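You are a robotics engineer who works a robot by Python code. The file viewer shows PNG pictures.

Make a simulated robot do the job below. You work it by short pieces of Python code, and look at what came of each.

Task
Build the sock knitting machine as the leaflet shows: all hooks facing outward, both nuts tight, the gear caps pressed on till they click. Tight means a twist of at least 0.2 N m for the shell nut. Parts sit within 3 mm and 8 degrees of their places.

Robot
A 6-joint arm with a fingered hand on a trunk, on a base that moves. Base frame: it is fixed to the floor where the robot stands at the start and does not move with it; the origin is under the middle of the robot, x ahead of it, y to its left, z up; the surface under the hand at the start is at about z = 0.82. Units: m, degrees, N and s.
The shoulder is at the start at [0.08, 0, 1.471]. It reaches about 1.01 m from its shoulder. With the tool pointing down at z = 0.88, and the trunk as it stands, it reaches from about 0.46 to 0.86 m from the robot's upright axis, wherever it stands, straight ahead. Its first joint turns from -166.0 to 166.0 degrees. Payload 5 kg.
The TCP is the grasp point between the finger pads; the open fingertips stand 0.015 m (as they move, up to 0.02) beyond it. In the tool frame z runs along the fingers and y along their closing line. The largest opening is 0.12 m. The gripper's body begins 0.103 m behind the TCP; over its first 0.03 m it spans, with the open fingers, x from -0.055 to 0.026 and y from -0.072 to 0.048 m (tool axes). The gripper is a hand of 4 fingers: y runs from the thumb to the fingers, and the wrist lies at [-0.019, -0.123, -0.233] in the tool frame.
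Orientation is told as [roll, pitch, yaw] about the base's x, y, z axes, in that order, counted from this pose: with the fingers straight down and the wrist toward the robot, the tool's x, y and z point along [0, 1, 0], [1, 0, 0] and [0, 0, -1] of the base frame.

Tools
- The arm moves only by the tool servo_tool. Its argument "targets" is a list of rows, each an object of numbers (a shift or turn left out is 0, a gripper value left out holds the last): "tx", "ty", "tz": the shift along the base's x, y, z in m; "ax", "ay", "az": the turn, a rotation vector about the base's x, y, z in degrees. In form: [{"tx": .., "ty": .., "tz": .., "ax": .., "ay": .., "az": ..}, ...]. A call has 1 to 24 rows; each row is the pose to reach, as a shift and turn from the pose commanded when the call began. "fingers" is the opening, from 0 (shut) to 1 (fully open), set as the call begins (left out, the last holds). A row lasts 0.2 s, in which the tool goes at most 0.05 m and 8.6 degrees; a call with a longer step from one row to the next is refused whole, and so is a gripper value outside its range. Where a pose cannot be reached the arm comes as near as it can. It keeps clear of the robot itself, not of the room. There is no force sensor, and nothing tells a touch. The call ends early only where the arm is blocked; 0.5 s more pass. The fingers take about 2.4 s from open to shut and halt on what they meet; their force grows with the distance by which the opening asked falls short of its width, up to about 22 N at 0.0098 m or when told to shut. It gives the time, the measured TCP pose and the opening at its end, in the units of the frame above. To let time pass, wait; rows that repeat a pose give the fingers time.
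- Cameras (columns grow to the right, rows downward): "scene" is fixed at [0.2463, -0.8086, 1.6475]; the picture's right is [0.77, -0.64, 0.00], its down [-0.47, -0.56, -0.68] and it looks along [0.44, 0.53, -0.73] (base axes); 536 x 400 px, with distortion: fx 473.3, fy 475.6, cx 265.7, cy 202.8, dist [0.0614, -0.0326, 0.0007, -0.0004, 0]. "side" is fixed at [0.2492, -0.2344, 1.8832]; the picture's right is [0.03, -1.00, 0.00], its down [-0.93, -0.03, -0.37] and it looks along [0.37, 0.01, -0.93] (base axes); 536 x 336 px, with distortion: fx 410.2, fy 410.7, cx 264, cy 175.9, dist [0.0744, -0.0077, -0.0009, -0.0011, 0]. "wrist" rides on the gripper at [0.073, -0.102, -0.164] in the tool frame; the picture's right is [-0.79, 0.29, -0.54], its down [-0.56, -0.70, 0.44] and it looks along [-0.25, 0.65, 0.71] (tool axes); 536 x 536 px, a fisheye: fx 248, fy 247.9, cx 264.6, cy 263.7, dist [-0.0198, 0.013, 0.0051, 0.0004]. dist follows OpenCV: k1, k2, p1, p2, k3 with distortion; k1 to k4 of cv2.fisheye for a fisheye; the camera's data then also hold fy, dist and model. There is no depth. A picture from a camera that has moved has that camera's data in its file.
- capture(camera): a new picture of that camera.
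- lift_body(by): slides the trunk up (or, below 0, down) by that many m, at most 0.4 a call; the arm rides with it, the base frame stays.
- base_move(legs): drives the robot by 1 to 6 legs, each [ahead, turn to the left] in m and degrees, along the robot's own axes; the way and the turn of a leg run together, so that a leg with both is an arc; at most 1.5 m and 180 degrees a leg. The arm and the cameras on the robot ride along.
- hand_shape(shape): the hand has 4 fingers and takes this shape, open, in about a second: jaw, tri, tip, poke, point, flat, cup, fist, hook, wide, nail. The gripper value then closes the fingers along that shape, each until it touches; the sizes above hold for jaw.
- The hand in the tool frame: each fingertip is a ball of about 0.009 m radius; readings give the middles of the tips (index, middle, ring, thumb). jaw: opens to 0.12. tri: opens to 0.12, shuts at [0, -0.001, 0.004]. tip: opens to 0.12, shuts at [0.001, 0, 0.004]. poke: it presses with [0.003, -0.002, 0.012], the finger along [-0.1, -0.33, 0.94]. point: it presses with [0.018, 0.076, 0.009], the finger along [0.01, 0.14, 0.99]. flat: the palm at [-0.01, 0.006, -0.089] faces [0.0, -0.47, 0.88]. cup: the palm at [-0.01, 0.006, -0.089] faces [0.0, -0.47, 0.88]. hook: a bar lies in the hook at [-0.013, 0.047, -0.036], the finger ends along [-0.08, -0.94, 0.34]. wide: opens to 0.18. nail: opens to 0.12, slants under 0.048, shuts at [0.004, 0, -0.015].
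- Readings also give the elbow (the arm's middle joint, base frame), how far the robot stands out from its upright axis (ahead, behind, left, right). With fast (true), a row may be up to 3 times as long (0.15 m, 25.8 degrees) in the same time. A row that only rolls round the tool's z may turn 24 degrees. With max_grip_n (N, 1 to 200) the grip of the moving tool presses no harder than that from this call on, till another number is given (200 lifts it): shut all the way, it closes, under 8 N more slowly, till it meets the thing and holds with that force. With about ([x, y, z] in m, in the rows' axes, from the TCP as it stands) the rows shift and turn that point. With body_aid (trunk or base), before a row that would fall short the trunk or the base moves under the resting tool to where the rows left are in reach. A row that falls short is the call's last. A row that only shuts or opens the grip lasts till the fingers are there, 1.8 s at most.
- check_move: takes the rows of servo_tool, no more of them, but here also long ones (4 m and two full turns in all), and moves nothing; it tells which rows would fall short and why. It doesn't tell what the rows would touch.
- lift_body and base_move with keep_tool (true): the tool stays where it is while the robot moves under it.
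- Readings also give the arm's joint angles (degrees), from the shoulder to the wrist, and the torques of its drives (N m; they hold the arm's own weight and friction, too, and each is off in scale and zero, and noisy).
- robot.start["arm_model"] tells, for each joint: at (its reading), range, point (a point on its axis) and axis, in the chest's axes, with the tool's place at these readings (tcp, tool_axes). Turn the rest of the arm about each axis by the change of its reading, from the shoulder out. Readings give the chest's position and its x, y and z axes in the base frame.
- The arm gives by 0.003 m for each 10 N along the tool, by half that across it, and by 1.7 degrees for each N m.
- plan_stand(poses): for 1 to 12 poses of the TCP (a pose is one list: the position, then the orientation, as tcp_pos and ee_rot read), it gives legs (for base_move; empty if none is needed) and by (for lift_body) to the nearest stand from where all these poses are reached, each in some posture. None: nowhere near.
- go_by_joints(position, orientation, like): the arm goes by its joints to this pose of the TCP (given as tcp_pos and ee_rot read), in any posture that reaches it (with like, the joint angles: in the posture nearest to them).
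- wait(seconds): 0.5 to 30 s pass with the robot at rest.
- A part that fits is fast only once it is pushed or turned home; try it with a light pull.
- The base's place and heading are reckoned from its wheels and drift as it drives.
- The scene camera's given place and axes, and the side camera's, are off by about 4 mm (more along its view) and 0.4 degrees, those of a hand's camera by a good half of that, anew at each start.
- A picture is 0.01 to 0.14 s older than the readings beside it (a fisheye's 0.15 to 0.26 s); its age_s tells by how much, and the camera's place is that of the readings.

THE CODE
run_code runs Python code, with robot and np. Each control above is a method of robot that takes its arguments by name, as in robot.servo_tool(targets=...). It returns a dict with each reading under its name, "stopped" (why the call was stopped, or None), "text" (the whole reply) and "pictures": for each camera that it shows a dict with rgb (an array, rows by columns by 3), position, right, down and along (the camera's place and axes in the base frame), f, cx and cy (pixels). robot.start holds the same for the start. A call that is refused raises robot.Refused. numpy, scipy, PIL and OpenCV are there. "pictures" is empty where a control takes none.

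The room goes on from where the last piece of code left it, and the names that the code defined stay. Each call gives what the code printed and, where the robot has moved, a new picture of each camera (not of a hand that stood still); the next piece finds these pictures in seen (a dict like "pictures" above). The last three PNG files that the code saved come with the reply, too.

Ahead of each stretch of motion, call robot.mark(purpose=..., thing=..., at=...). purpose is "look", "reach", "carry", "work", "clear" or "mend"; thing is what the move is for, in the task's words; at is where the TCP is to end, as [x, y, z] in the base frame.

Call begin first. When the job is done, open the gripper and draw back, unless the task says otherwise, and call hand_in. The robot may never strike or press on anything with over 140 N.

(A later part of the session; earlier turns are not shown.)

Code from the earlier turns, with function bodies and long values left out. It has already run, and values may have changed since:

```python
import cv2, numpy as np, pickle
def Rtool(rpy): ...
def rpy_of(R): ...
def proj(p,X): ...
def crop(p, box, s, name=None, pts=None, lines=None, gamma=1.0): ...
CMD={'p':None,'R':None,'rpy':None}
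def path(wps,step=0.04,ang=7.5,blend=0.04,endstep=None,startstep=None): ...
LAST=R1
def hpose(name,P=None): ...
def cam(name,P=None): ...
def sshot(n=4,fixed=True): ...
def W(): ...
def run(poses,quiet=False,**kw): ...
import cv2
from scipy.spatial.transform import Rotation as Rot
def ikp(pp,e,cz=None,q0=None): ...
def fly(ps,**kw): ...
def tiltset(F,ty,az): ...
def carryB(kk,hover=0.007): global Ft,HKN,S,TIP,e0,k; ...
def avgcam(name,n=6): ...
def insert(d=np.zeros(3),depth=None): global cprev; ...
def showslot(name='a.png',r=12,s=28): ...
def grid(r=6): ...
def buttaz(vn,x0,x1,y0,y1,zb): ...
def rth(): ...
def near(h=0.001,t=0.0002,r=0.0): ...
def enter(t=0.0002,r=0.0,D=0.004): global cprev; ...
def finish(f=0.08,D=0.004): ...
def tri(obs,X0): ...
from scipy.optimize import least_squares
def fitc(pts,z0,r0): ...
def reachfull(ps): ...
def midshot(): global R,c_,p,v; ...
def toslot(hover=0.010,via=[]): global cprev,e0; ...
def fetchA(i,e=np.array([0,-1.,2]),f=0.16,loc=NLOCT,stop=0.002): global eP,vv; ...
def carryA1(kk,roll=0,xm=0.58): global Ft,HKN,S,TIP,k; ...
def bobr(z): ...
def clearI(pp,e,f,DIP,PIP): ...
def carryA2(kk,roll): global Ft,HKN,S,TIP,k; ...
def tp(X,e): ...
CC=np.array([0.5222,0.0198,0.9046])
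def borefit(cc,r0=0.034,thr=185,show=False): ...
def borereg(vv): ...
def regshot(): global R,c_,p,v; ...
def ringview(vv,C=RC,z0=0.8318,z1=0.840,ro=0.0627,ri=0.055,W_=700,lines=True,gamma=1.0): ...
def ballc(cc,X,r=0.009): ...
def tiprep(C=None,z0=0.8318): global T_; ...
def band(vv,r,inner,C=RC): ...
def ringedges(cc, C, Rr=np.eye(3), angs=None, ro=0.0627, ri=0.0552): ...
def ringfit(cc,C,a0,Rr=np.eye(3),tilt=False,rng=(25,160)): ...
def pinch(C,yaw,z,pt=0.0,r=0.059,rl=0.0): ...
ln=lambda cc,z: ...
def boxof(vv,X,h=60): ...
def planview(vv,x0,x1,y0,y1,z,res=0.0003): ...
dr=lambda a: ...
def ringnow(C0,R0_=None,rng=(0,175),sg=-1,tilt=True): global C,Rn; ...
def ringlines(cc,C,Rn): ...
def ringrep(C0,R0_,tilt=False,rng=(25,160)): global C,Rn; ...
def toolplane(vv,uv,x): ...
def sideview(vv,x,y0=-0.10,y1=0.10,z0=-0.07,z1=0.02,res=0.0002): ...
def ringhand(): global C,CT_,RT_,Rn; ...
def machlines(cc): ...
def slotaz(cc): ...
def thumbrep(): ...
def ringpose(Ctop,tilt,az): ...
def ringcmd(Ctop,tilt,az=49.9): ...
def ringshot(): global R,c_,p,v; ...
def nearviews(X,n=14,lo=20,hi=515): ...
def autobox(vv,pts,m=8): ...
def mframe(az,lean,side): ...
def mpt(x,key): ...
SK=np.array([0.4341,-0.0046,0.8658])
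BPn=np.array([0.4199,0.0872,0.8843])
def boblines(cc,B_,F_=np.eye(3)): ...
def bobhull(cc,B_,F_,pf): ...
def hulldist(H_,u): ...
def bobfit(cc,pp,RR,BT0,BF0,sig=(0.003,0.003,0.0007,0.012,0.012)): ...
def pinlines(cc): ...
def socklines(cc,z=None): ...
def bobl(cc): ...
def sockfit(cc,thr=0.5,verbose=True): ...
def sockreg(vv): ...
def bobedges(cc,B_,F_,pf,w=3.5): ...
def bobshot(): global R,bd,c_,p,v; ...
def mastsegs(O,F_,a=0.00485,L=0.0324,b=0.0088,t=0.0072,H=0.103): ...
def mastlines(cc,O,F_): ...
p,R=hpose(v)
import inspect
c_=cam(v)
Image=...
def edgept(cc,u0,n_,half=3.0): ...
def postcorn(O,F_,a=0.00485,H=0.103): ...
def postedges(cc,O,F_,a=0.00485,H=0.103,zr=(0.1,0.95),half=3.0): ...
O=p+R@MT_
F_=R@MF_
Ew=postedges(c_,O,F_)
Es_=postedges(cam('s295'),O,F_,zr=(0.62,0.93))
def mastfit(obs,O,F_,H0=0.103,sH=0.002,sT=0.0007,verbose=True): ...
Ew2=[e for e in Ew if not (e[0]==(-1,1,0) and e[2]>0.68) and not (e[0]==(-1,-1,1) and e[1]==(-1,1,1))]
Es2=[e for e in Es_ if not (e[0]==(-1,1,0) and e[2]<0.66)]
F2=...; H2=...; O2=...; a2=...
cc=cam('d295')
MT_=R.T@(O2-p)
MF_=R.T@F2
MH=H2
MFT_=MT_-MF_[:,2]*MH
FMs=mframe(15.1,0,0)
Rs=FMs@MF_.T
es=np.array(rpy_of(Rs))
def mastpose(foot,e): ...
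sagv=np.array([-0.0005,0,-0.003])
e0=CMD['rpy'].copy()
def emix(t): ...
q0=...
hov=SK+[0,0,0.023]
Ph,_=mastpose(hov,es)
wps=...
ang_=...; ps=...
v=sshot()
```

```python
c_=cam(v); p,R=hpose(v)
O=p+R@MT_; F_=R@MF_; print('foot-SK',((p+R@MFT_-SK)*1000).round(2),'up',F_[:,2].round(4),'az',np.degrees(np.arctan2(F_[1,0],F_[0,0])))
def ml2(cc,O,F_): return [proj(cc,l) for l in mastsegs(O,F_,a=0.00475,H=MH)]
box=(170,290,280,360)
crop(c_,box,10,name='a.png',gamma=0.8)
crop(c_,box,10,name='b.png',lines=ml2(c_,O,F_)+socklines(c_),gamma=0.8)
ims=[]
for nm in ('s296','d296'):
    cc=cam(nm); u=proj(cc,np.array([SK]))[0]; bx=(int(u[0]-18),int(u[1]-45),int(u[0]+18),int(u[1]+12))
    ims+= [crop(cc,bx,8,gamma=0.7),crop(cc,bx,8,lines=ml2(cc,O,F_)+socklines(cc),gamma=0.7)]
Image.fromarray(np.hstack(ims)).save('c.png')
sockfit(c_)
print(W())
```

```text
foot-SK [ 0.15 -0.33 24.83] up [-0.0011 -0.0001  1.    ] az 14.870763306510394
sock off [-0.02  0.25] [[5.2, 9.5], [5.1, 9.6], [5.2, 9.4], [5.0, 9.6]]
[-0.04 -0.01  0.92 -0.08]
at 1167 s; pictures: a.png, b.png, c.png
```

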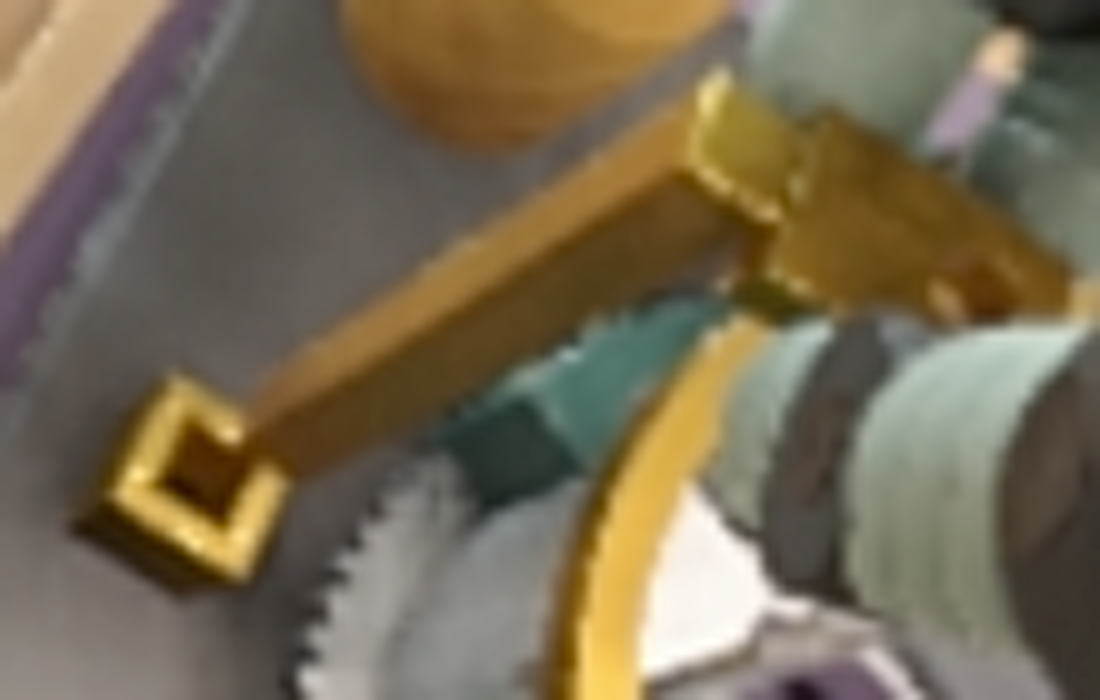

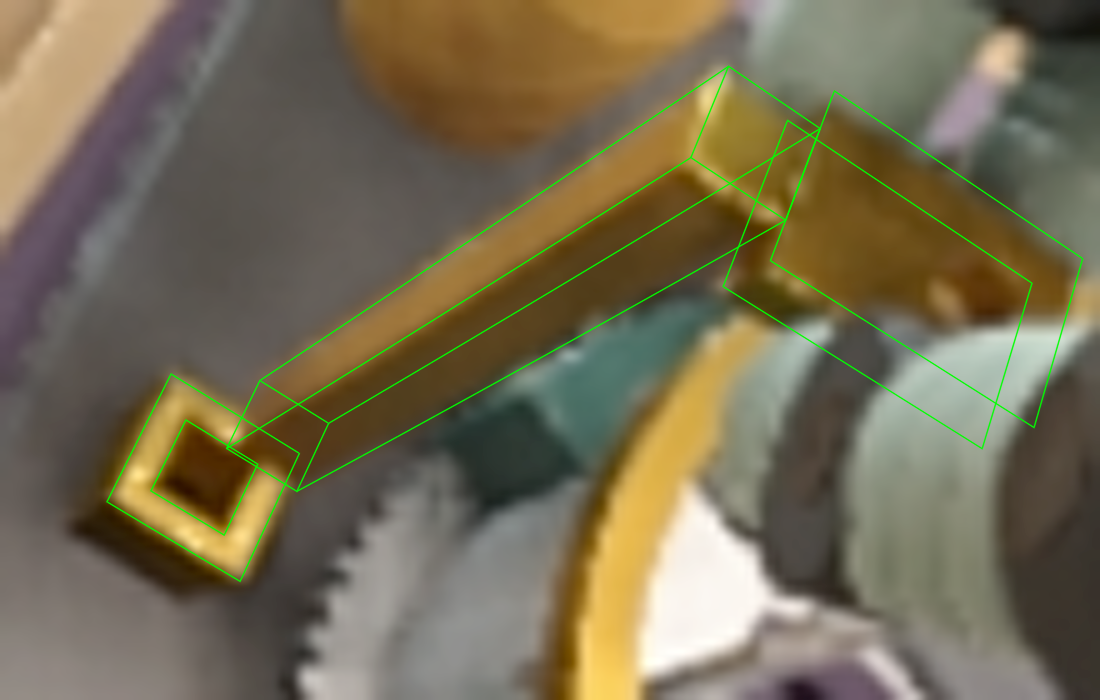

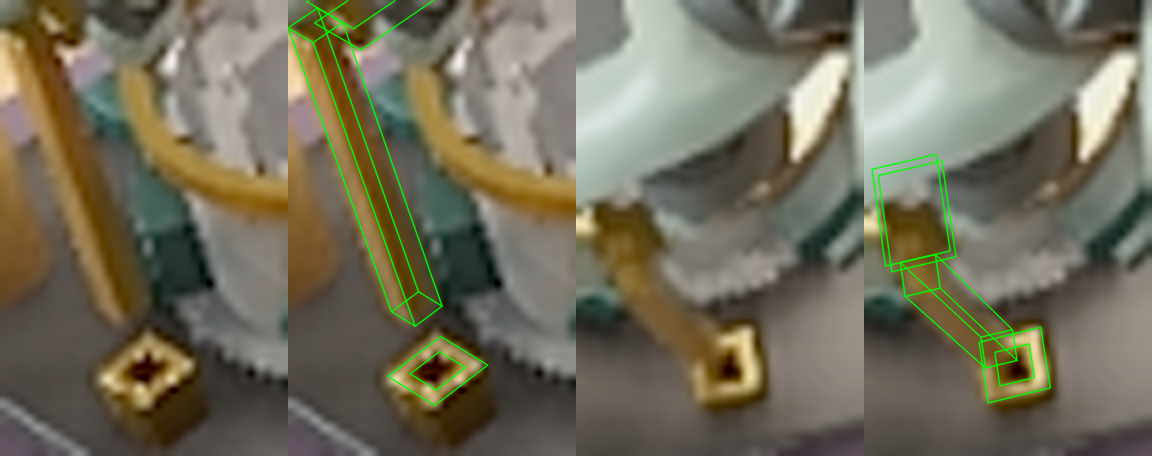

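```python
from scipy.ndimage import gaussian_filter
def boxfaces(O,F_,a,z0,z1,cp,inner=False):
    out=[]
    for n_,t_ in ((F_[:,0],F_[:,1]),(-F_[:,0],F_[:,1]),(F_[:,1],F_[:,0]),(-F_[:,1],F_[:,0])):
        c0=O+n_*a; nn=-n_ if inner else n_
        if (cp-c0)@nn>0: out.append(np.array([c0+t_*a*s+F_[:,2]*z for s,z in ((1,z0),(-1,z0),(-1,z1),(1,z1))]))
    return out
def sqr(O,F_,a,z): return np.array([O+F_@np.array([i*a,j*a,z]) for i,j in ((1,1),(1,-1),(-1,-1),(-1,1))])
def softpoly(u,XX,YY,w):
    u=np.array(u); A=sum(u[i,0]*u[(i+1)%len(u),1]-u[i,1]*u[(i+1)%len(u),0] for i in range(len(u))); sg=np.sign(A); m=np.ones_like(XX)
    for i in range(len(u)):
        d=u[(i+1)%len(u)]-u[i]; d=d/np.linalg.norm(d); dist=sg*(d[0]*(YY-u[i,1])-d[1]*(XX-u[i,0])); m*=np.clip(0.5+dist/w,0,1)
    return m
def relfit(cc,foot,F_,box,zpost=0.03,S=6,name=None,lin=False):
    cp=np.array(cc['position']); img=cc['rgb'].astype(float)[box[1]:box[3],box[0]:box[2]]
    if lin: img=255*(img/255)**2.2*2
    m_=3; xs=(np.arange((box[2]-box[0]+2*m_)*S)+0.5)/S-0.5+box[0]-m_; ys=(np.arange((box[3]-box[1]+2*m_)*S)+0.5)/S-0.5+box[1]-m_; XX,YY=np.meshgrid(xs,ys)
    post=[proj(cc,f) for f in boxfaces(foot,F_,0.00475,0,zpost,cp)]
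    so=[proj(cc,f) for f in boxfaces(SK,FMs,0.00955,-0.0213,0,cp)]; st=proj(cc,sqr(SK,FMs,0.00955,0)); sh=proj(cc,sqr(SK,FMs,0.0053,0))
    def down(m,sg): 
        m=m.reshape(m.shape[0]//S,S,m.shape[1]//S,S).mean((1,3)); return m
    def basis(x):
        Ms=[]; w=1/S
        P=[softpoly(f+x[:2],XX,YY,w) for f in post]; cov=np.clip(sum(P),0,1)
        T=softpoly(st+x[2:4],XX,YY,w); Hh=softpoly(sh+x[2:4],XX,YY,w); So=[softpoly(f+x[2:4],XX,YY,w) for f in so]
        L=P+[(T-Hh)*(1-cov),Hh*(1-cov)]+[s*(1-cov) for s in So]; bg=1-sum(L)
        xn=(XX-XX.mean())/10; yn=(YY-YY.mean())/10
        L+=[bg,bg*xn,bg*yn,bg*xn*xn,bg*xn*yn,bg*yn*yn]
        out=[]
        for m in L:
            d=down(gaussian_filter(m,abs(x[4])*S,mode='nearest'),0); d=d+x[5]*(d-gaussian_filter(d,1.0,mode='nearest')); out.append(d[m_:-m_,m_:-m_])
        return np.stack(out,-1)
    x0=np.array([0,0,0,0,0.5,0.3]); B0=basis(x0); near=gaussian_filter((B0[...,:-6].sum(-1)>0.3).astype(float),1.2)>0.08
    def f(x,ret=False):
        B=basis(x); A=B[near]; y=img[near]; co=np.linalg.lstsq(A,y,rcond=None)[0]
        if ret: return B@co
        return (A@co-y).ravel()
    s=least_squares(f,x0,loss='soft_l1',f_scale=6,diff_step=None,x_scale=0.3)
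    if name:
        o=np.hstack([img,np.where(near[...,None],f(s.x,True),img*0.4)]); Image.fromarray(cv2.resize(np.clip(255*(np.clip(o,0,255)/255)**0.75,0,255).astype(np.uint8),None,fx=14,fy=14,interpolation=cv2.INTER_CUBIC)).save(name)
    return s.x,np.sqrt(np.mean(s.fun**2))
def withrgb(nm,camname,n=10):
    cc=dict(cam(nm)); cc['rgb']=np.mean([robot.capture(camera=camname)['pictures'][camname]['rgb'].astype(float) for _ in range(n)],0); return cc
cw,cs,cd_=withrgb('w296','wrist',6),withrgb('s296','scene',10),withrgb('d296','side',10)
foot=p+R@MFT_; RES={}
for cc,nm,fn in ((cw,'w','a.png'),(cs,'s','b.png'),(cd_,'d','c.png')):
    u=proj(cc,np.vstack([sqr(SK,FMs,0.00955,0),sqr(SK,FMs,0.00955,-0.01),sqr(foot,F_,0.005,0),sqr(foot,F_,0.005,0.016)])); lo=np.floor(u.min(0)-1).astype(int); hi=np.ceil(u.max(0)+2).astype(int)
    x,rm=relfit(cc,foot,F_,(lo[0],lo[1],hi[0],hi[1]),zpost=0.09,name=fn); RES[nm]=(cc,x); print(nm,x.round(2),rm.round(1),'rel px',(x[:2]-x[2:4]).round(2))
def jac(cc,X): return np.array([(proj(cc,(X+1e-4*e)[None])[0]-proj(cc,X[None])[0])/0.1 for e in np.eye(3)]).T
for keys in ('ws','wsd'):
    A=np.vstack([jac(RES[k][0],foot) for k in keys]); b=np.concatenate([RES[k][1][:2]-RES[k][1][2:4] for k in keys])
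    d=np.linalg.lstsq(A,b,rcond=None)[0]; print(keys,'corr mm',d.round(2),'res',(A@d-b).round(2),'foot-SK',((foot-SK)*1000+d).round(2), 'sd/0.1px',(0.1*np.sqrt(np.diag(np.linalg.inv(A.T@A)))).round(2))
```

```text
w [ 0.41 -0.13  0.13 -0.2   0.72  0.53] 11.0 rel px [0.27 0.07]
s [-0.3   0.06 -0.54  0.01  0.25 -0.19] 13.4 rel px [0.24 0.05]
d [-1.05 -0.01 -0.33  0.13  0.15 -0.02] 16.1 rel px [-0.72 -0.14]
ws corr mm [ 0.47  0.67 -1.06] res [ 0.02  0.03 -0.07  0.03] foot-SK [ 0.61  0.34 23.77] sd/0.1px [0.13 0.34 0.58]
wsd corr mm [ 0.67  1.58 -2.39] res [ 0.19 -0.11 -0.02  0.18  0.3   0.04] foot-SK [ 0.81  1.25 22.43] sd/0.1px [0.12 0.25 0.47]
at 1167 s; pictures: a.png, b.png, c.png
```

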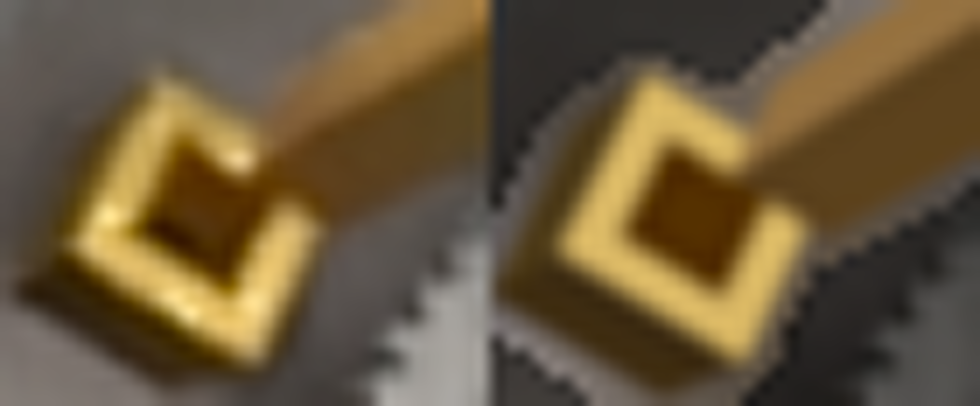

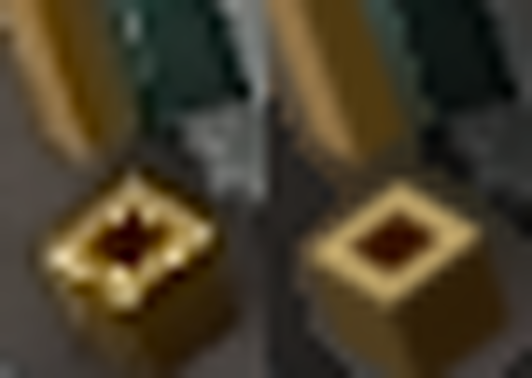

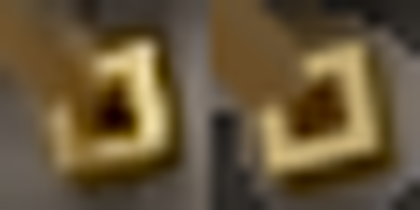

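```python
Wb=np.mean([W() for _ in range(3)],0); print('W',Wb)
# foot estimate in tool frame, shifted along the camera ray (wrist+scene)
ray=foot-np.array(cw['position']); ray/=np.linalg.norm(ray)
MFT_=MFT_+R.T@(ray*0.0008); MH2=MH+0.0008
P0=CMD['p'].copy(); tgt=P0+np.array([-0.00045,-0.0001,-0.0212])
ps=[(P0+(tgt-P0)*t,es) for t in (0.35,0.7,0.92,1.0)]
run(ps)
v=sshot(); c_=cam(v); p,R=hpose(v); foot=p+R@MFT_; F_=R@MF_
print('foot-SK',((foot-SK)*1000).round(2),'up',F_[:,2].round(4),'W',W())
box=(175,305,235,350)
def ml3(cc): return [proj(cc,l) for l in mastsegs(foot+F_[:,2]*MH2,F_,a=0.00475,H=MH2)]
Image.fromarray(np.hstack([crop(c_,box,12,gamma=0.8),crop(c_,box,12,lines=ml3(c_)+socklines(c_),gamma=0.8)])).save('a.png')
def relall(v,keys='ws'):
    RES={}
    for k,camname,n,fn in (('w','wrist',6,'b.png'),('s','scene',10,'c.png')):
        cc=withrgb(k+v[1:],camname,n)
        u=proj(cc,np.vstack([sqr(SK,FMs,0.00955,0),sqr(SK,FMs,0.00955,-0.01),sqr(foot,F_,0.005,0),sqr(foot,F_,0.005,0.030)])); lo=np.floor(u.min(0)-1).astype(int); hi=np.ceil(u.max(0)+2).astype(int)
        x,rm=relfit(cc,foot,F_,(lo[0],lo[1],hi[0],hi[1]),zpost=0.09,name=fn); RES[k]=(cc,x); print(k,x.round(2),rm.round(1),'rel px',(x[:2]-x[2:4]).round(2))
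    A=np.vstack([jac(RES[k][0],foot) for k in keys]); b=np.concatenate([RES[k][1][:2]-RES[k][1][2:4] for k in keys])
    d=np.linalg.lstsq(A,b,rcond=None)[0]; print('corr mm',d.round(2),'res',(A@d-b).round(2),'foot-SK',((foot-SK)*1000+d).round(2))
    d2=np.linalg.solve(A[:2,:2],b[:2]); print('wrist only (z kept)',((foot-SK)[:2]*1000+d2).round(2), 'socket shift',np.linalg.solve(A[:2,:2],RES['w'][1][2:4]).round(2))
    return RES
RES=relall(v)
```

```text
W [-0.04 -0.01  0.92 -0.08]
t 1168.3 stop None tcp [0.4512, 0.0006, 0.9713] [-2.6, -2.8, 105.0] err mm [-0.4  0.3 -2.2] w 0.0147 q [2.5, 1.4, 0.0, 104.6, 41.1, -103.2, -84.8] tq [0.32, 12.46, -0.28, 9.98, 1.2, 0.14, 0.07] chest z 1.5475
  TEXT: ["joints allow a turn about the tool's z of: [60.0, -20.0]"]
w297 hand-tcp mm [-1.6 -0.4 -0.1] rot [ -2.6   -2.67 105.02] [ -2.6  -2.8 105. ]
foot-SK [-0.48  0.63  2.14] up [-0.0002 -0.0009  1.    ] W [-0.11 -0.18  1.2  -0.06]
w [ 0.16 -0.36 -0.35 -0.56  0.65  0.35] 14.5 rel px [0.51 0.2 ]
s [-0.16 -0.22 -0.64  0.17  0.42  0.09] 12.1 rel px [ 0.49 -0.39]
corr mm [0.69 0.02 0.48] res [ 0.08  0.12 -0.26  0.1 ] foot-SK [0.21 0.65 2.62]
wrist only (z kept) [0.1  0.91] socket shift [-0.72  0.19]
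at 1169 s; pictures: scene, wrist, side, a.png, b.png, c.png
```

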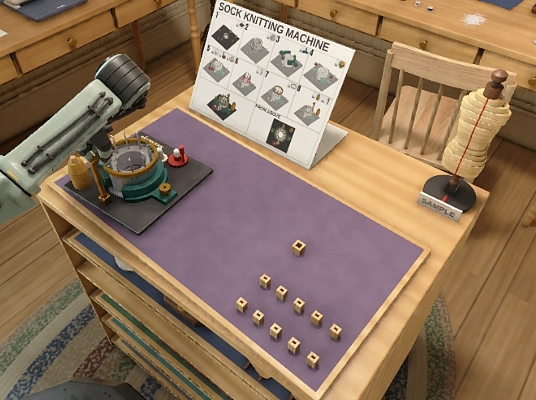

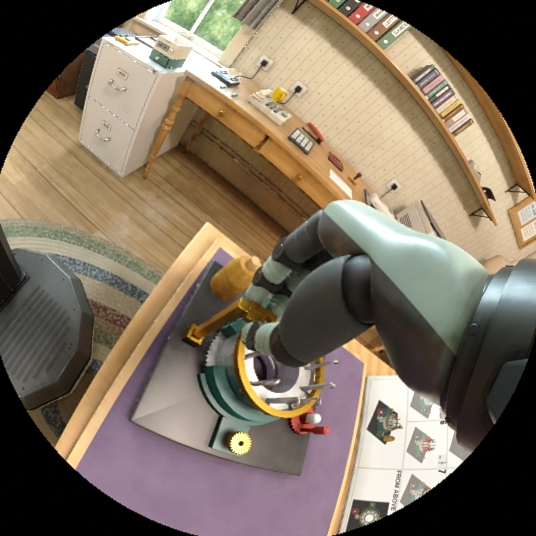

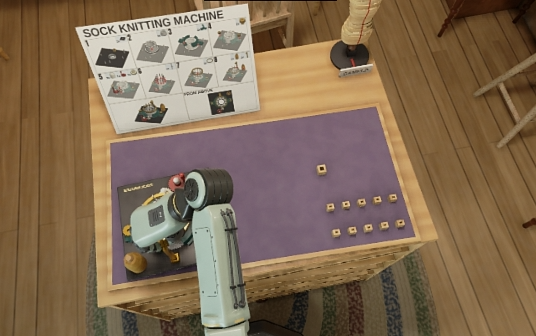

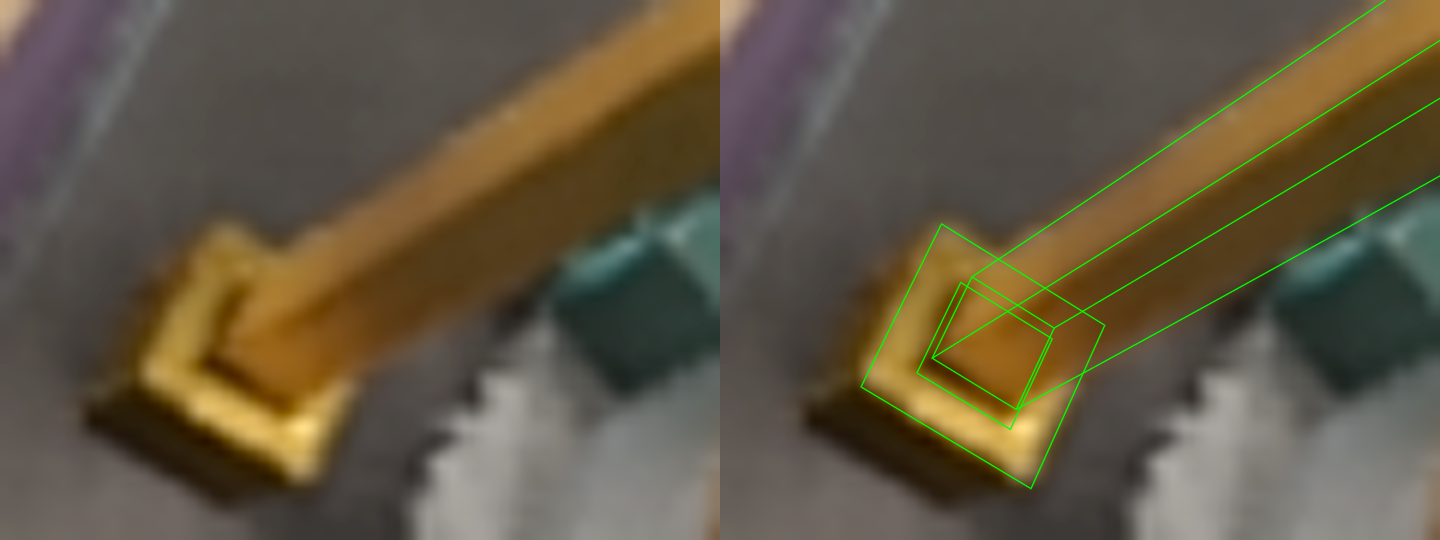

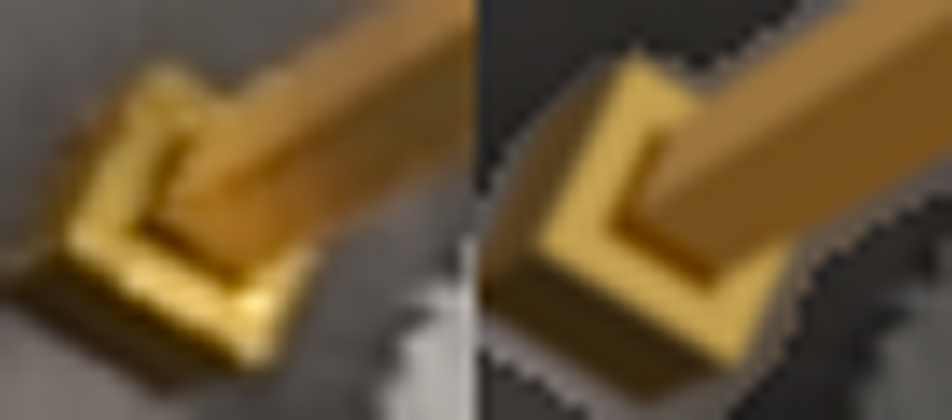

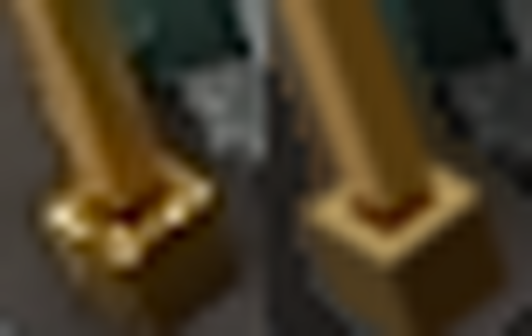

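```python
Wb=W(); P0=CMD['p'].copy(); d=np.array([-0.00015,-0.0006,0])
run([(P0+d+[0,0,-0.001],es),(P0+d+[0,0,-0.0035],es),(P0+d+[0,0,-0.0062],es)])
v=sshot(); c_=cam(v); p,R=hpose(v); foot=p+R@MFT_; F_=R@MF_
print('foot-SK',((foot-SK)*1000).round(2),'up',F_[:,2].round(4),'dW',W()-Wb)
box=(175,290,275,355)
crop(c_,box,10,gamma=0.8,name='a.png');crop(c_,box,10,lines=ml3(c_)+socklines(c_),gamma=0.8,name='b.png')
```

```text
t 1169.9 stop None tcp [0.4508, -0.0006, 0.9656] [-2.6, -2.8, 105.0] err mm [-0.7 -0.3 -1.7] w 0.015 q [2.6, 1.1, 0.0, 104.0, 41.0, -102.5, -85.5] tq [-0.01, 12.87, -0.29, 9.31, 1.2, 0.17, 0.01] chest z 1.5475
  TEXT: ["joints allow a turn about the tool's z of: [60.0, -20.0]"]
w298 hand-tcp mm [-1.  -0.2  0.1] rot [ -2.62  -2.6  105.03] [ -2.6  -2.8 105. ]
foot-SK [-0.74 -0.6  -4.22] up [-0.0005 -0.0004  1.    ] dW [ 0.21 -0.11 -0.06  0.02]
at 1170 s; pictures: scene, wrist, side, a.png, b.png
```

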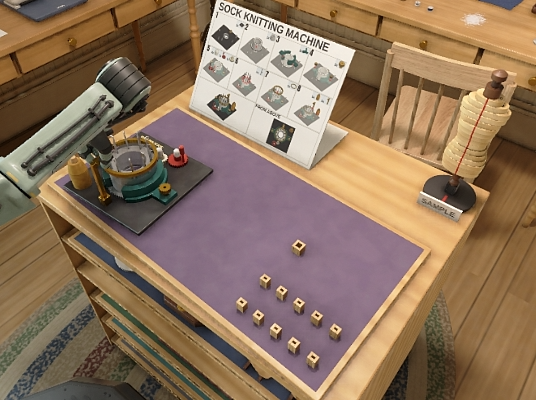

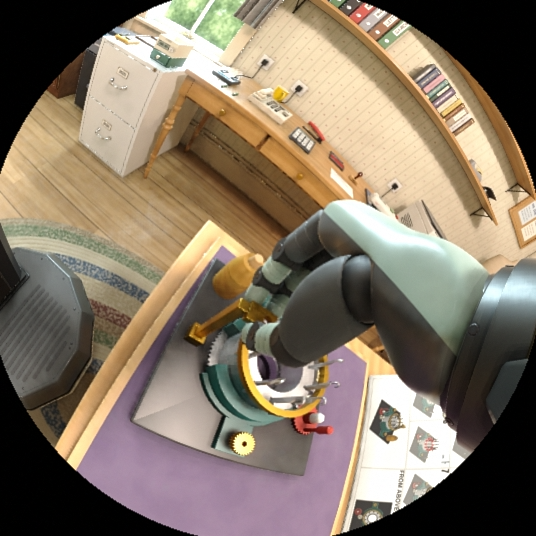

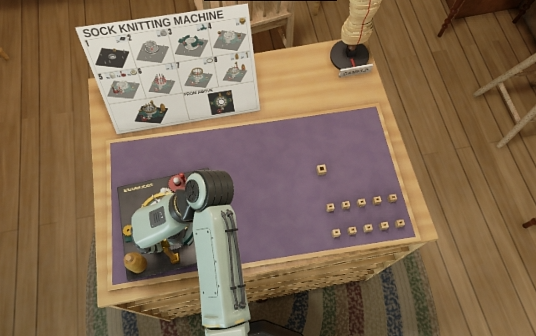

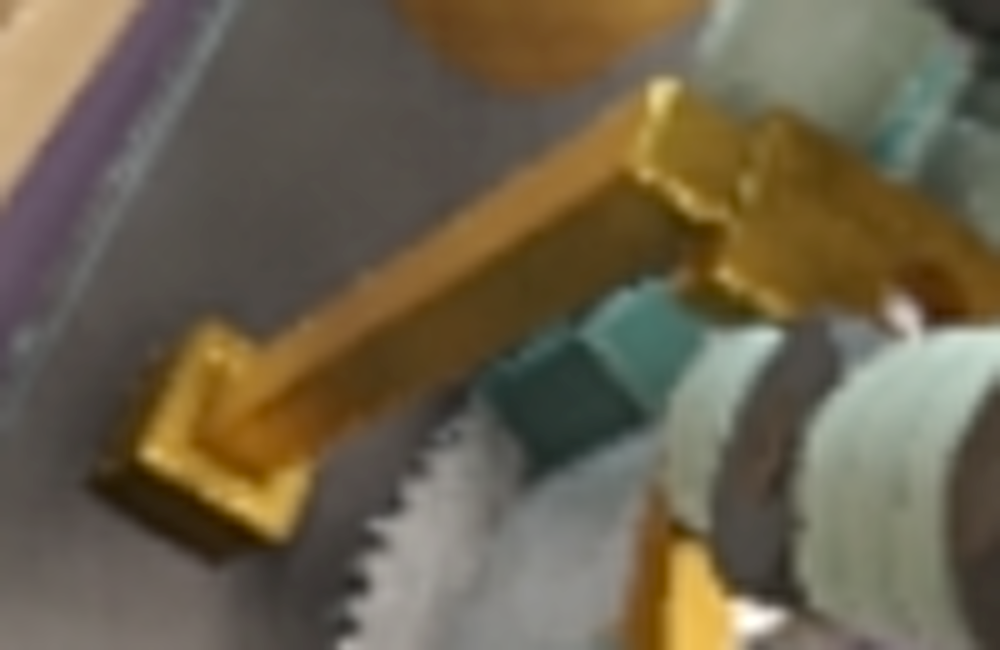

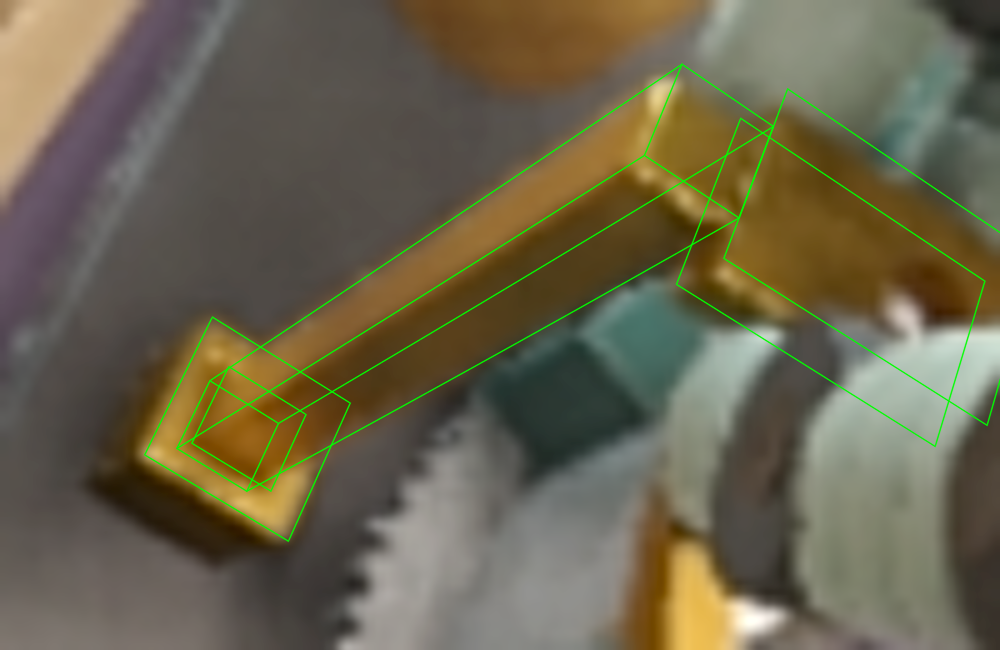

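```python
P0=CMD['p'].copy()
run([(P0+[0.0001,0.0001,-z],es) for z in (0.004,0.009,0.013,0.0155)])
v=sshot(); c_=cam(v); p,R=hpose(v); foot=p+R@MFT_; F_=R@MF_
print('foot-SK',((foot-SK)*1000).round(2),'up',F_[:,2].round(4),'dW',W()-Wb)
box=(175,280,305,365)
crop(c_,box,8,gamma=0.8,name='a.png');crop(c_,box,8,lines=ml3(c_)+socklines(c_),gamma=0.8,name='b.png')
cc=cam('s'+v[1:]); crop(cc,(60,110,190,220),8,gamma=0.7,name='c.png')
print(LAST['fingertips'])
```

```text
t 1171.4 stop None tcp [0.4508, -0.0002, 0.9497] [-2.6, -2.8, 105.0] err mm [-0.8  0.  -2.1] w 0.0151 q [2.6, 0.9, 0.0, 101.4, 40.6, -100.5, -87.2] tq [0.29, 12.52, -0.33, 10.47, 1.27, 0.1, 0.06] chest z 1.5475
  TEXT: ["joints allow a turn about the tool's z of: [60.0, -30.0]"]
w299 hand-tcp mm [-0.6 -0.8 -0.8] rot [ -2.74  -2.5  104.97] [ -2.6  -2.8 105. ]
foot-SK [ -0.63  -0.36 -19.61] up [-0.0017  0.0002  1.    ] dW [ 0.1   0.31 -0.37  0.03]
[[0.011, 0.0139, 0.005], [-0.0113, 0.0156, 0.0039], [-0.033, -0.004, -0.0782], [0.0005, -0.0182, 0.0025]]
at 1172 s; pictures: scene, wrist, side, a.png, b.png, c.png
```

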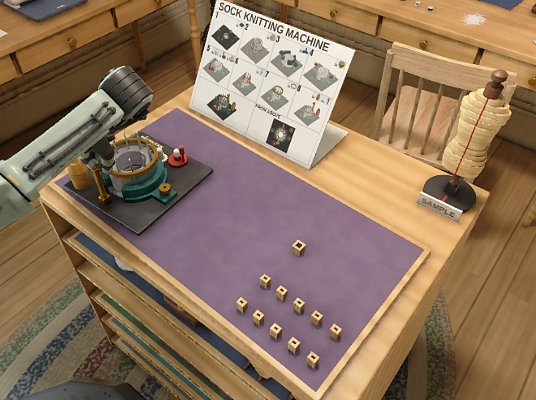

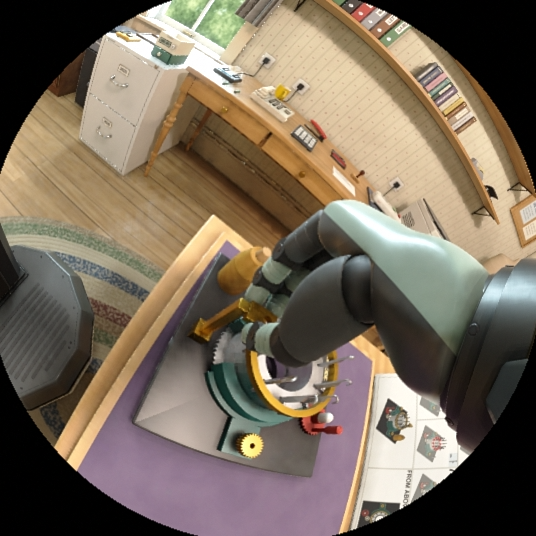

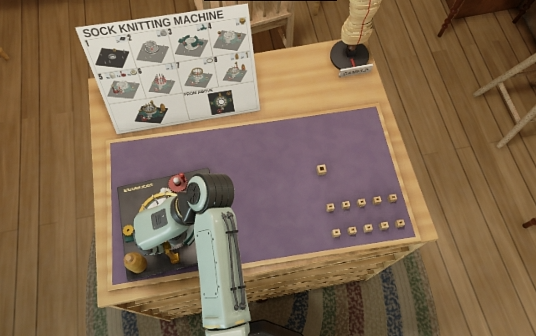

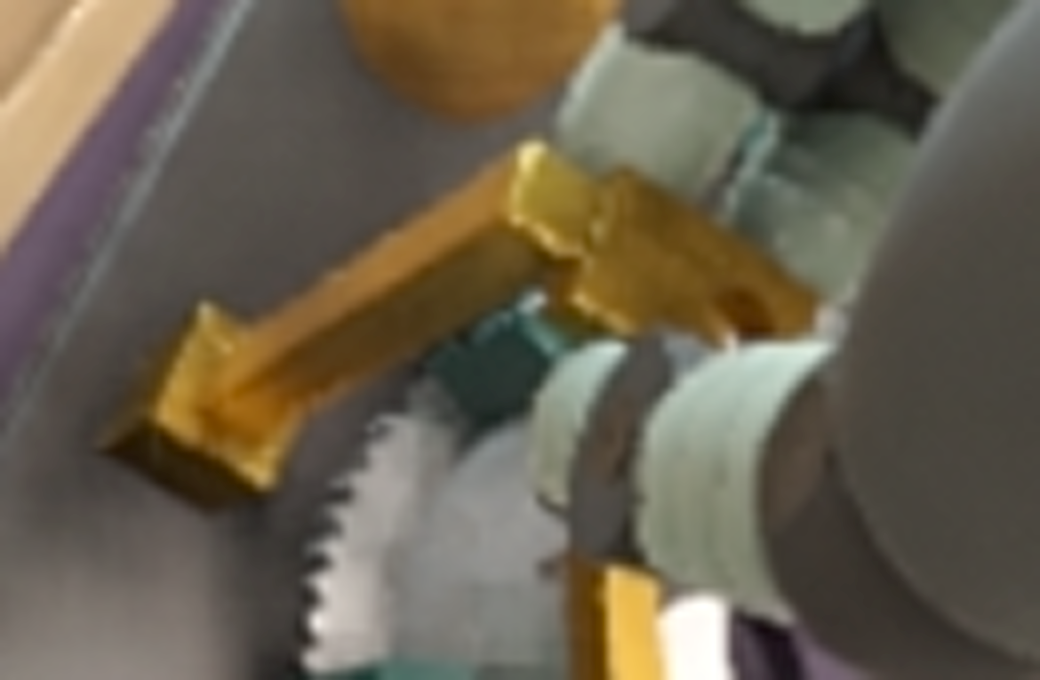

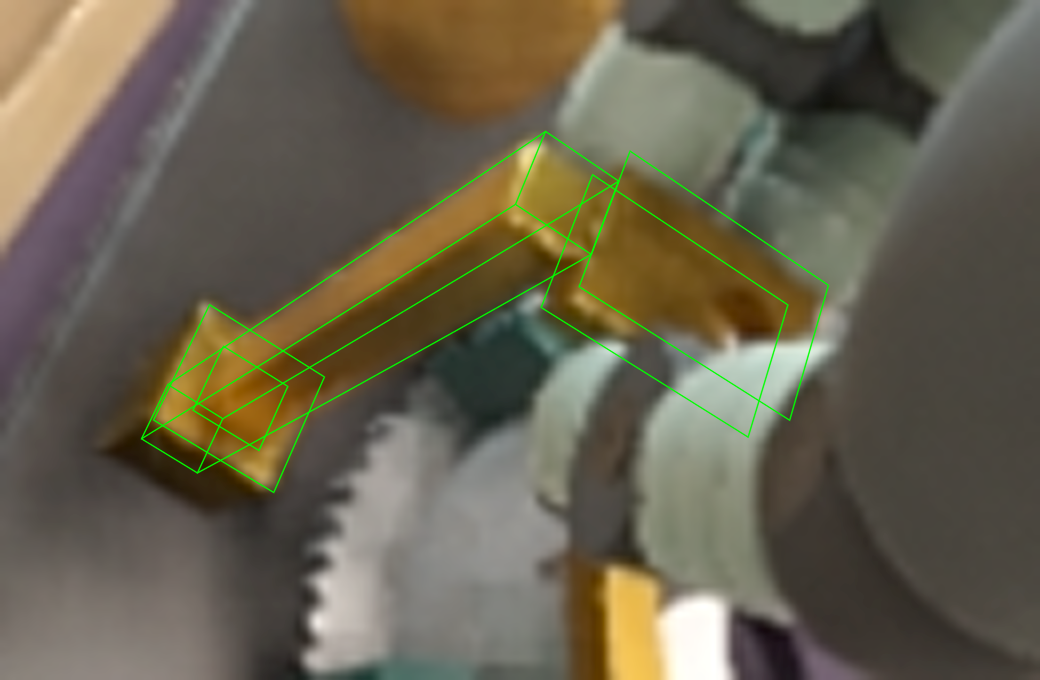

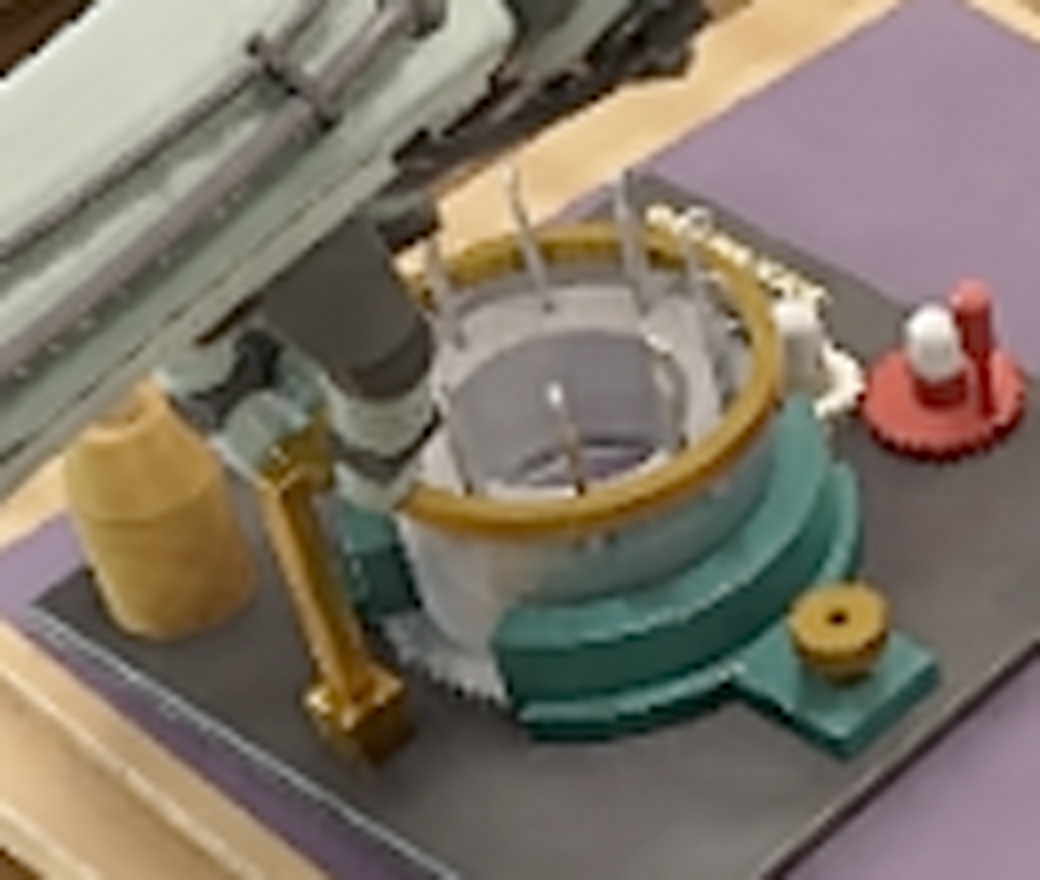

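```python
P0=CMD['p'].copy()
robot.mark(purpose='work',thing='mast',at=[float(x) for x in P0+[0,0,-0.004]])
run([(P0+[0,0,-z],es) for z in (0.002,0.004)])
v=sshot(); c_=cam(v); p,R=hpose(v); foot=p+R@MFT_; F_=R@MF_
print('foot-SK',((foot-SK)*1000).round(2),'up',F_[:,2].round(4),'dW',W()-Wb)
crop(c_,box,8,lines=ml3(c_)+socklines(c_),gamma=0.8,name='b.png')
print(LAST['fingertips'])
```

```text
t 1172.6 stop None tcp [0.4504, -0.0004, 0.9473] [-2.7, -2.8, 105.0] err mm [-1.2 -0.2 -0.5] w 0.0151 q [2.7, 0.8, 0.0, 101.2, 40.6, -100.2, -87.6] tq [0.6, 10.43, -0.05, 8.57, 0.9, -0.17, 0.03] chest z 1.5476
  TEXT: ["joints allow a turn about the tool's z of: [60.0, -30.0]"]
w300 hand-tcp mm [-0.  -0.1  0.6] rot [ -2.71  -2.61 104.96] [ -2.7  -2.7 105. ]
foot-SK [ -0.85  -0.4  -22.04] up [-0.0023 -0.      1.    ] dW [-0.71  0.31 -4.11  0.  ]
[[0.0117, 0.014, 0.0045], [-0.0113, 0.0156, 0.0039], [-0.033, -0.004, -0.0782], [0.0005, -0.0182, 0.0025]]
at 1173 s; pictures: scene, wrist, side, b.png
```

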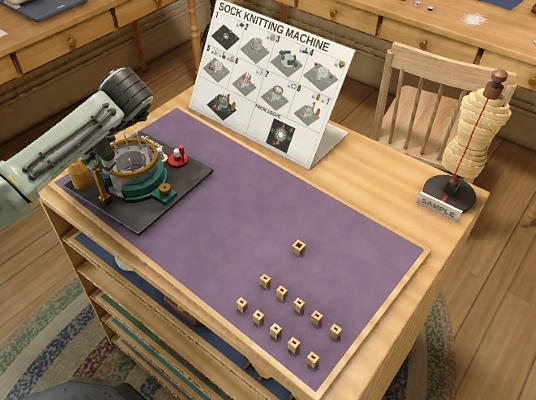

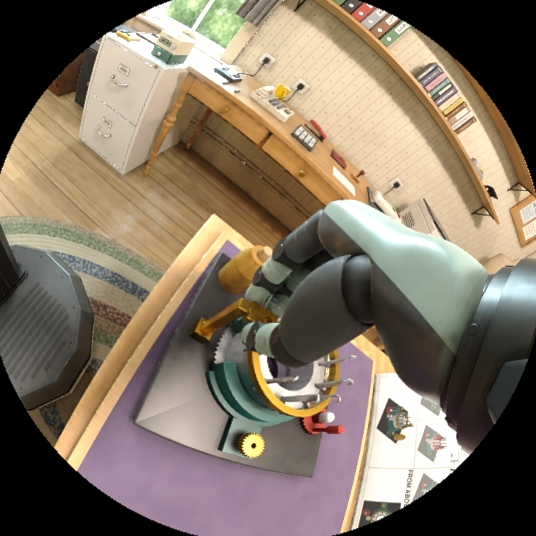

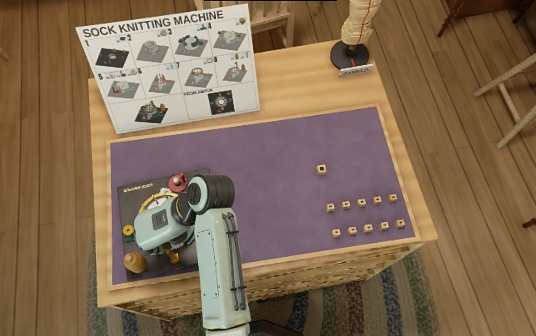

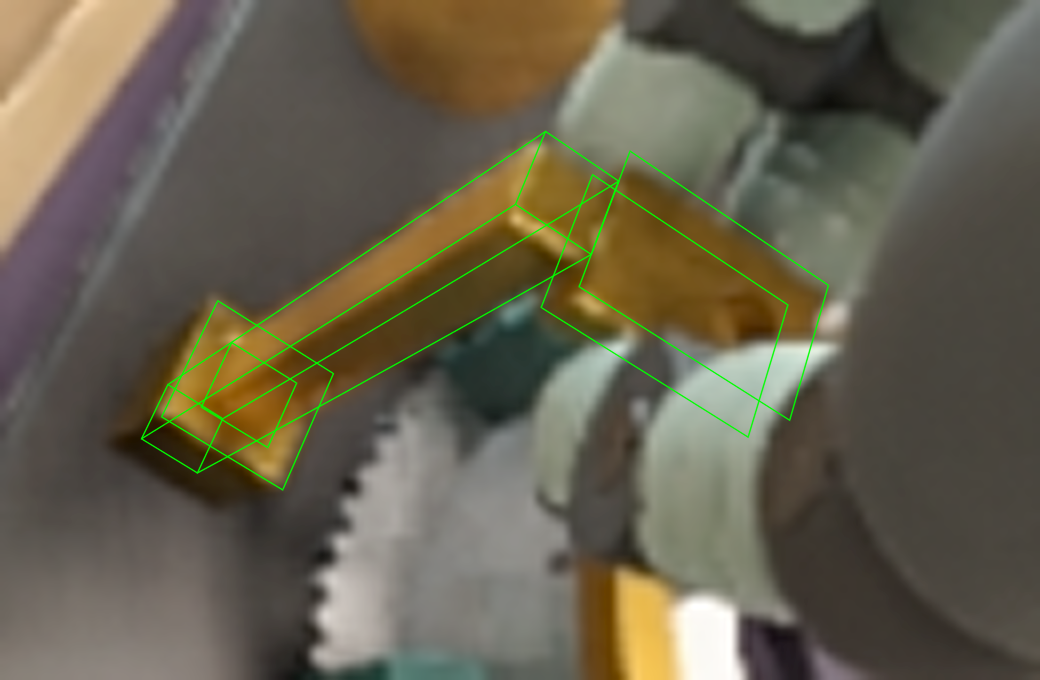

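```python
P0=CMD['p'].copy()
Pend=np.array([0.53,-0.17,1.06]); eend=np.array([0,0,70.])
up=[(P0+[0,0,z],es) for z in (0.0015,0.002,0.003,0.012,0.028)]
sv_=dict(p=CMD['p'].copy(),rpy=CMD['rpy'].copy())
CMD['p']=up[-1][0].copy()
rest_=path([(P0+[0,-0.004,0.058],es),(np.array([0.475,-0.07,1.045]),np.array([-1.5,-1.5,92.])),(Pend,eend)],step=0.035,ang=7,blend=0.03,endstep=0.015)
CMD['p']=sv_['p']
ps=up+rest_
q0=None
for pp,e in ps:
    r_=ikp(pp,e,1.5476,q0); q0=r_[0] if isinstance(r_,tuple) else r_; print(pp.round(3),np.round(e,1),np.round(q0,0))
print(len(ps),reachfull(ps))
```

```text
[ 0.452 -0.     0.949] [ -2.6  -2.7 105.2] [   3.    1.    0.  101.   41. -101.  -87.]
[ 0.452 -0.     0.95 ] [ -2.6  -2.7 105.2] [   3.    1.    0.  101.   41. -101.  -87.]
[ 0.452 -0.     0.951] [ -2.6  -2.7 105.2] [   3.    1.    0.  101.   41. -101.  -87.]
[ 0.452 -0.     0.96 ] [ -2.6  -2.7 105.2] [   3.    1.    0.  103.   41. -102.  -86.]
[ 0.452 -0.     0.976] [ -2.6  -2.7 105.2] [   3.    2.    0.  105.   41. -104.  -84.]
[ 0.452 -0.002  0.991] [ -2.6  -2.7 105.2] [   3.    2.    0.  107.   42. -106.  -83.]
[ 0.455 -0.015  1.011] [ -2.4  -2.5 103. ] [   5.    2.    0.  110.   42. -109.  -80.]
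[ 0.465 -0.041  1.028] [-2.  -2.  97.8] [   9.    3.    0.  113.   42. -111.  -77.]
[ 0.476 -0.07   1.042] [-1.5 -1.5 92. ] [  13.    3.    0.  115.   42. -112.  -74.]
[ 0.491 -0.099  1.049] [-1.1 -1.1 85.6] [  17.    4.    0.  115.   42. -112.  -72.]
[ 0.507 -0.128  1.054] [-0.6 -0.6 79.2] [  21.    6.    0.  115.   41. -112.  -69.]
[ 0.521 -0.153  1.057] [-0.3 -0.3 73.7] [  25.    7.    0.  114.   40. -112.  -67.]
[ 0.53 -0.17  1.06] [ 0.  0. 70.] [  27.    8.    0.  113.   40. -111.  -66.]
13 every row is in reach
fingertips at the last pose, as now bent (base frame): [[0.523, -0.153, 1.054], [0.544, -0.159, 1.054], [0.558, -0.186, 1.136], [0.523, -0.187, 1.055]]
at 1173 s; pictures: scene, wrist, side
```

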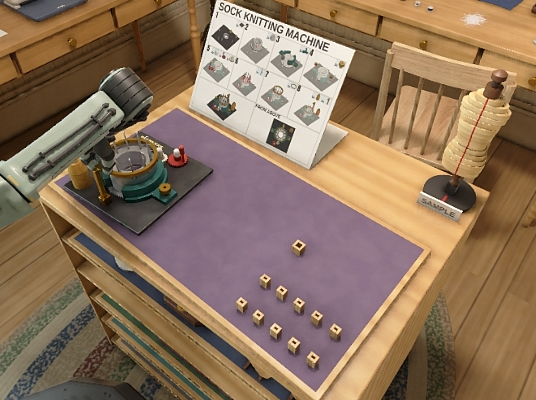

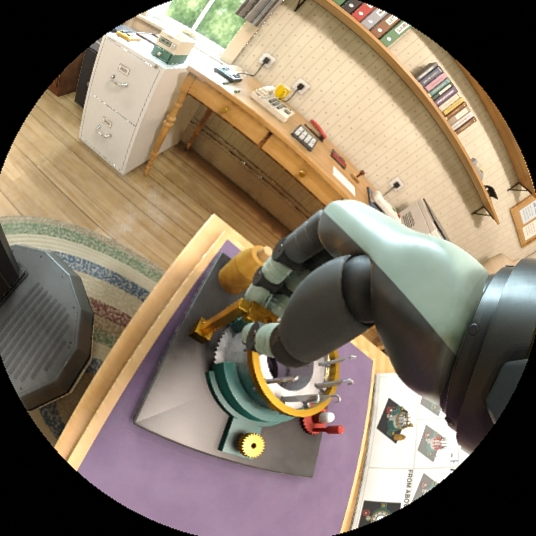

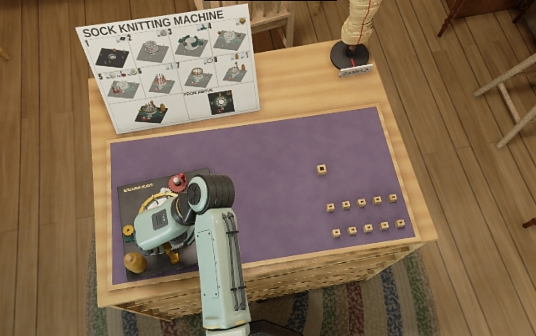

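```python
Pend=np.array([0.55,-0.17,1.045]); eend=np.array([0,0,65.])
robot.mark(purpose='clear',thing='mast',at=[float(x) for x in Pend])
run([(P0+[0,0,z],es) for z in (0.0015,0.002,0.003,0.011,0.027,0.046)],fingers=0.27)
ps=path([(np.array([0.472,-0.06,1.03]),np.array([-1.5,-1.5,92.])),(Pend,eend)],step=0.035,ang=7,blend=0.03,endstep=0.015)
run(ps,fingers=1.0)
v=sshot(); c_=cam(v); p,R=hpose(v)
Om=SK+[0,0,-0.0213+MH2]
bx=autobox(v,[Om,SK-[0,0,0.02],BPn+[-0.03,0.03,0.04],CC+[0.15,0,-0.06],CC+[0.03,-0.13,-0.06],CC+[0,0.12,0],CC+[0.05,0,0.06]],m=10); print(bx)
crop(c_,bx,5,gamma=0.8,name='a.png')
cc=cam('s'+v[1:]); crop(cc,(50,110,220,240),6,gamma=0.7,name='b.png')
cc=cam('d'+v[1:]); crop(cc,(110,160,235,290),8,gamma=0.7,name='c.png')
```

```text
t 1174.8 stop None tcp [0.4509, -0.0008, 0.9921] [-2.7, -2.7, 105.0] err mm [-0.7 -0.6 -1.7] w 0.0344 q [2.7, 1.8, 0.0, 107.7, 41.7, -105.9, -82.5] tq [0.21, 13.42, -0.08, 8.9, 1.15, 0.11, 0.01] chest z 1.5475
  TEXT: ["joints allow a turn about the tool's z of: [70.0, -20.0]"]
t 1176.8 stop None tcp [0.5487, -0.1707, 1.0437] [-0.1, -0.3, 64.6] err mm [-1.3 -0.7 -1.3] w 0.1184 q [26.2, 7.5, 0.0, 110.6, 37.9, -105.4, -63.5] tq [0.74, 15.82, -0.04, 9.3, 0.92, 0.49, 0.02] chest z 1.5475
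  TEXT: ["joints allow a turn about the tool's z of: [140.0, -20.0]"]
w301 hand-tcp mm [-0.8  0.1 -0.2] rot [-0.21 -0.06 64.71] [-0.2 -0.2 64.7]
(np.int64(121), np.int64(142), np.int64(264), np.int64(324))
at 1177 s; pictures: scene, wrist, side, a.png, b.png, c.png
```

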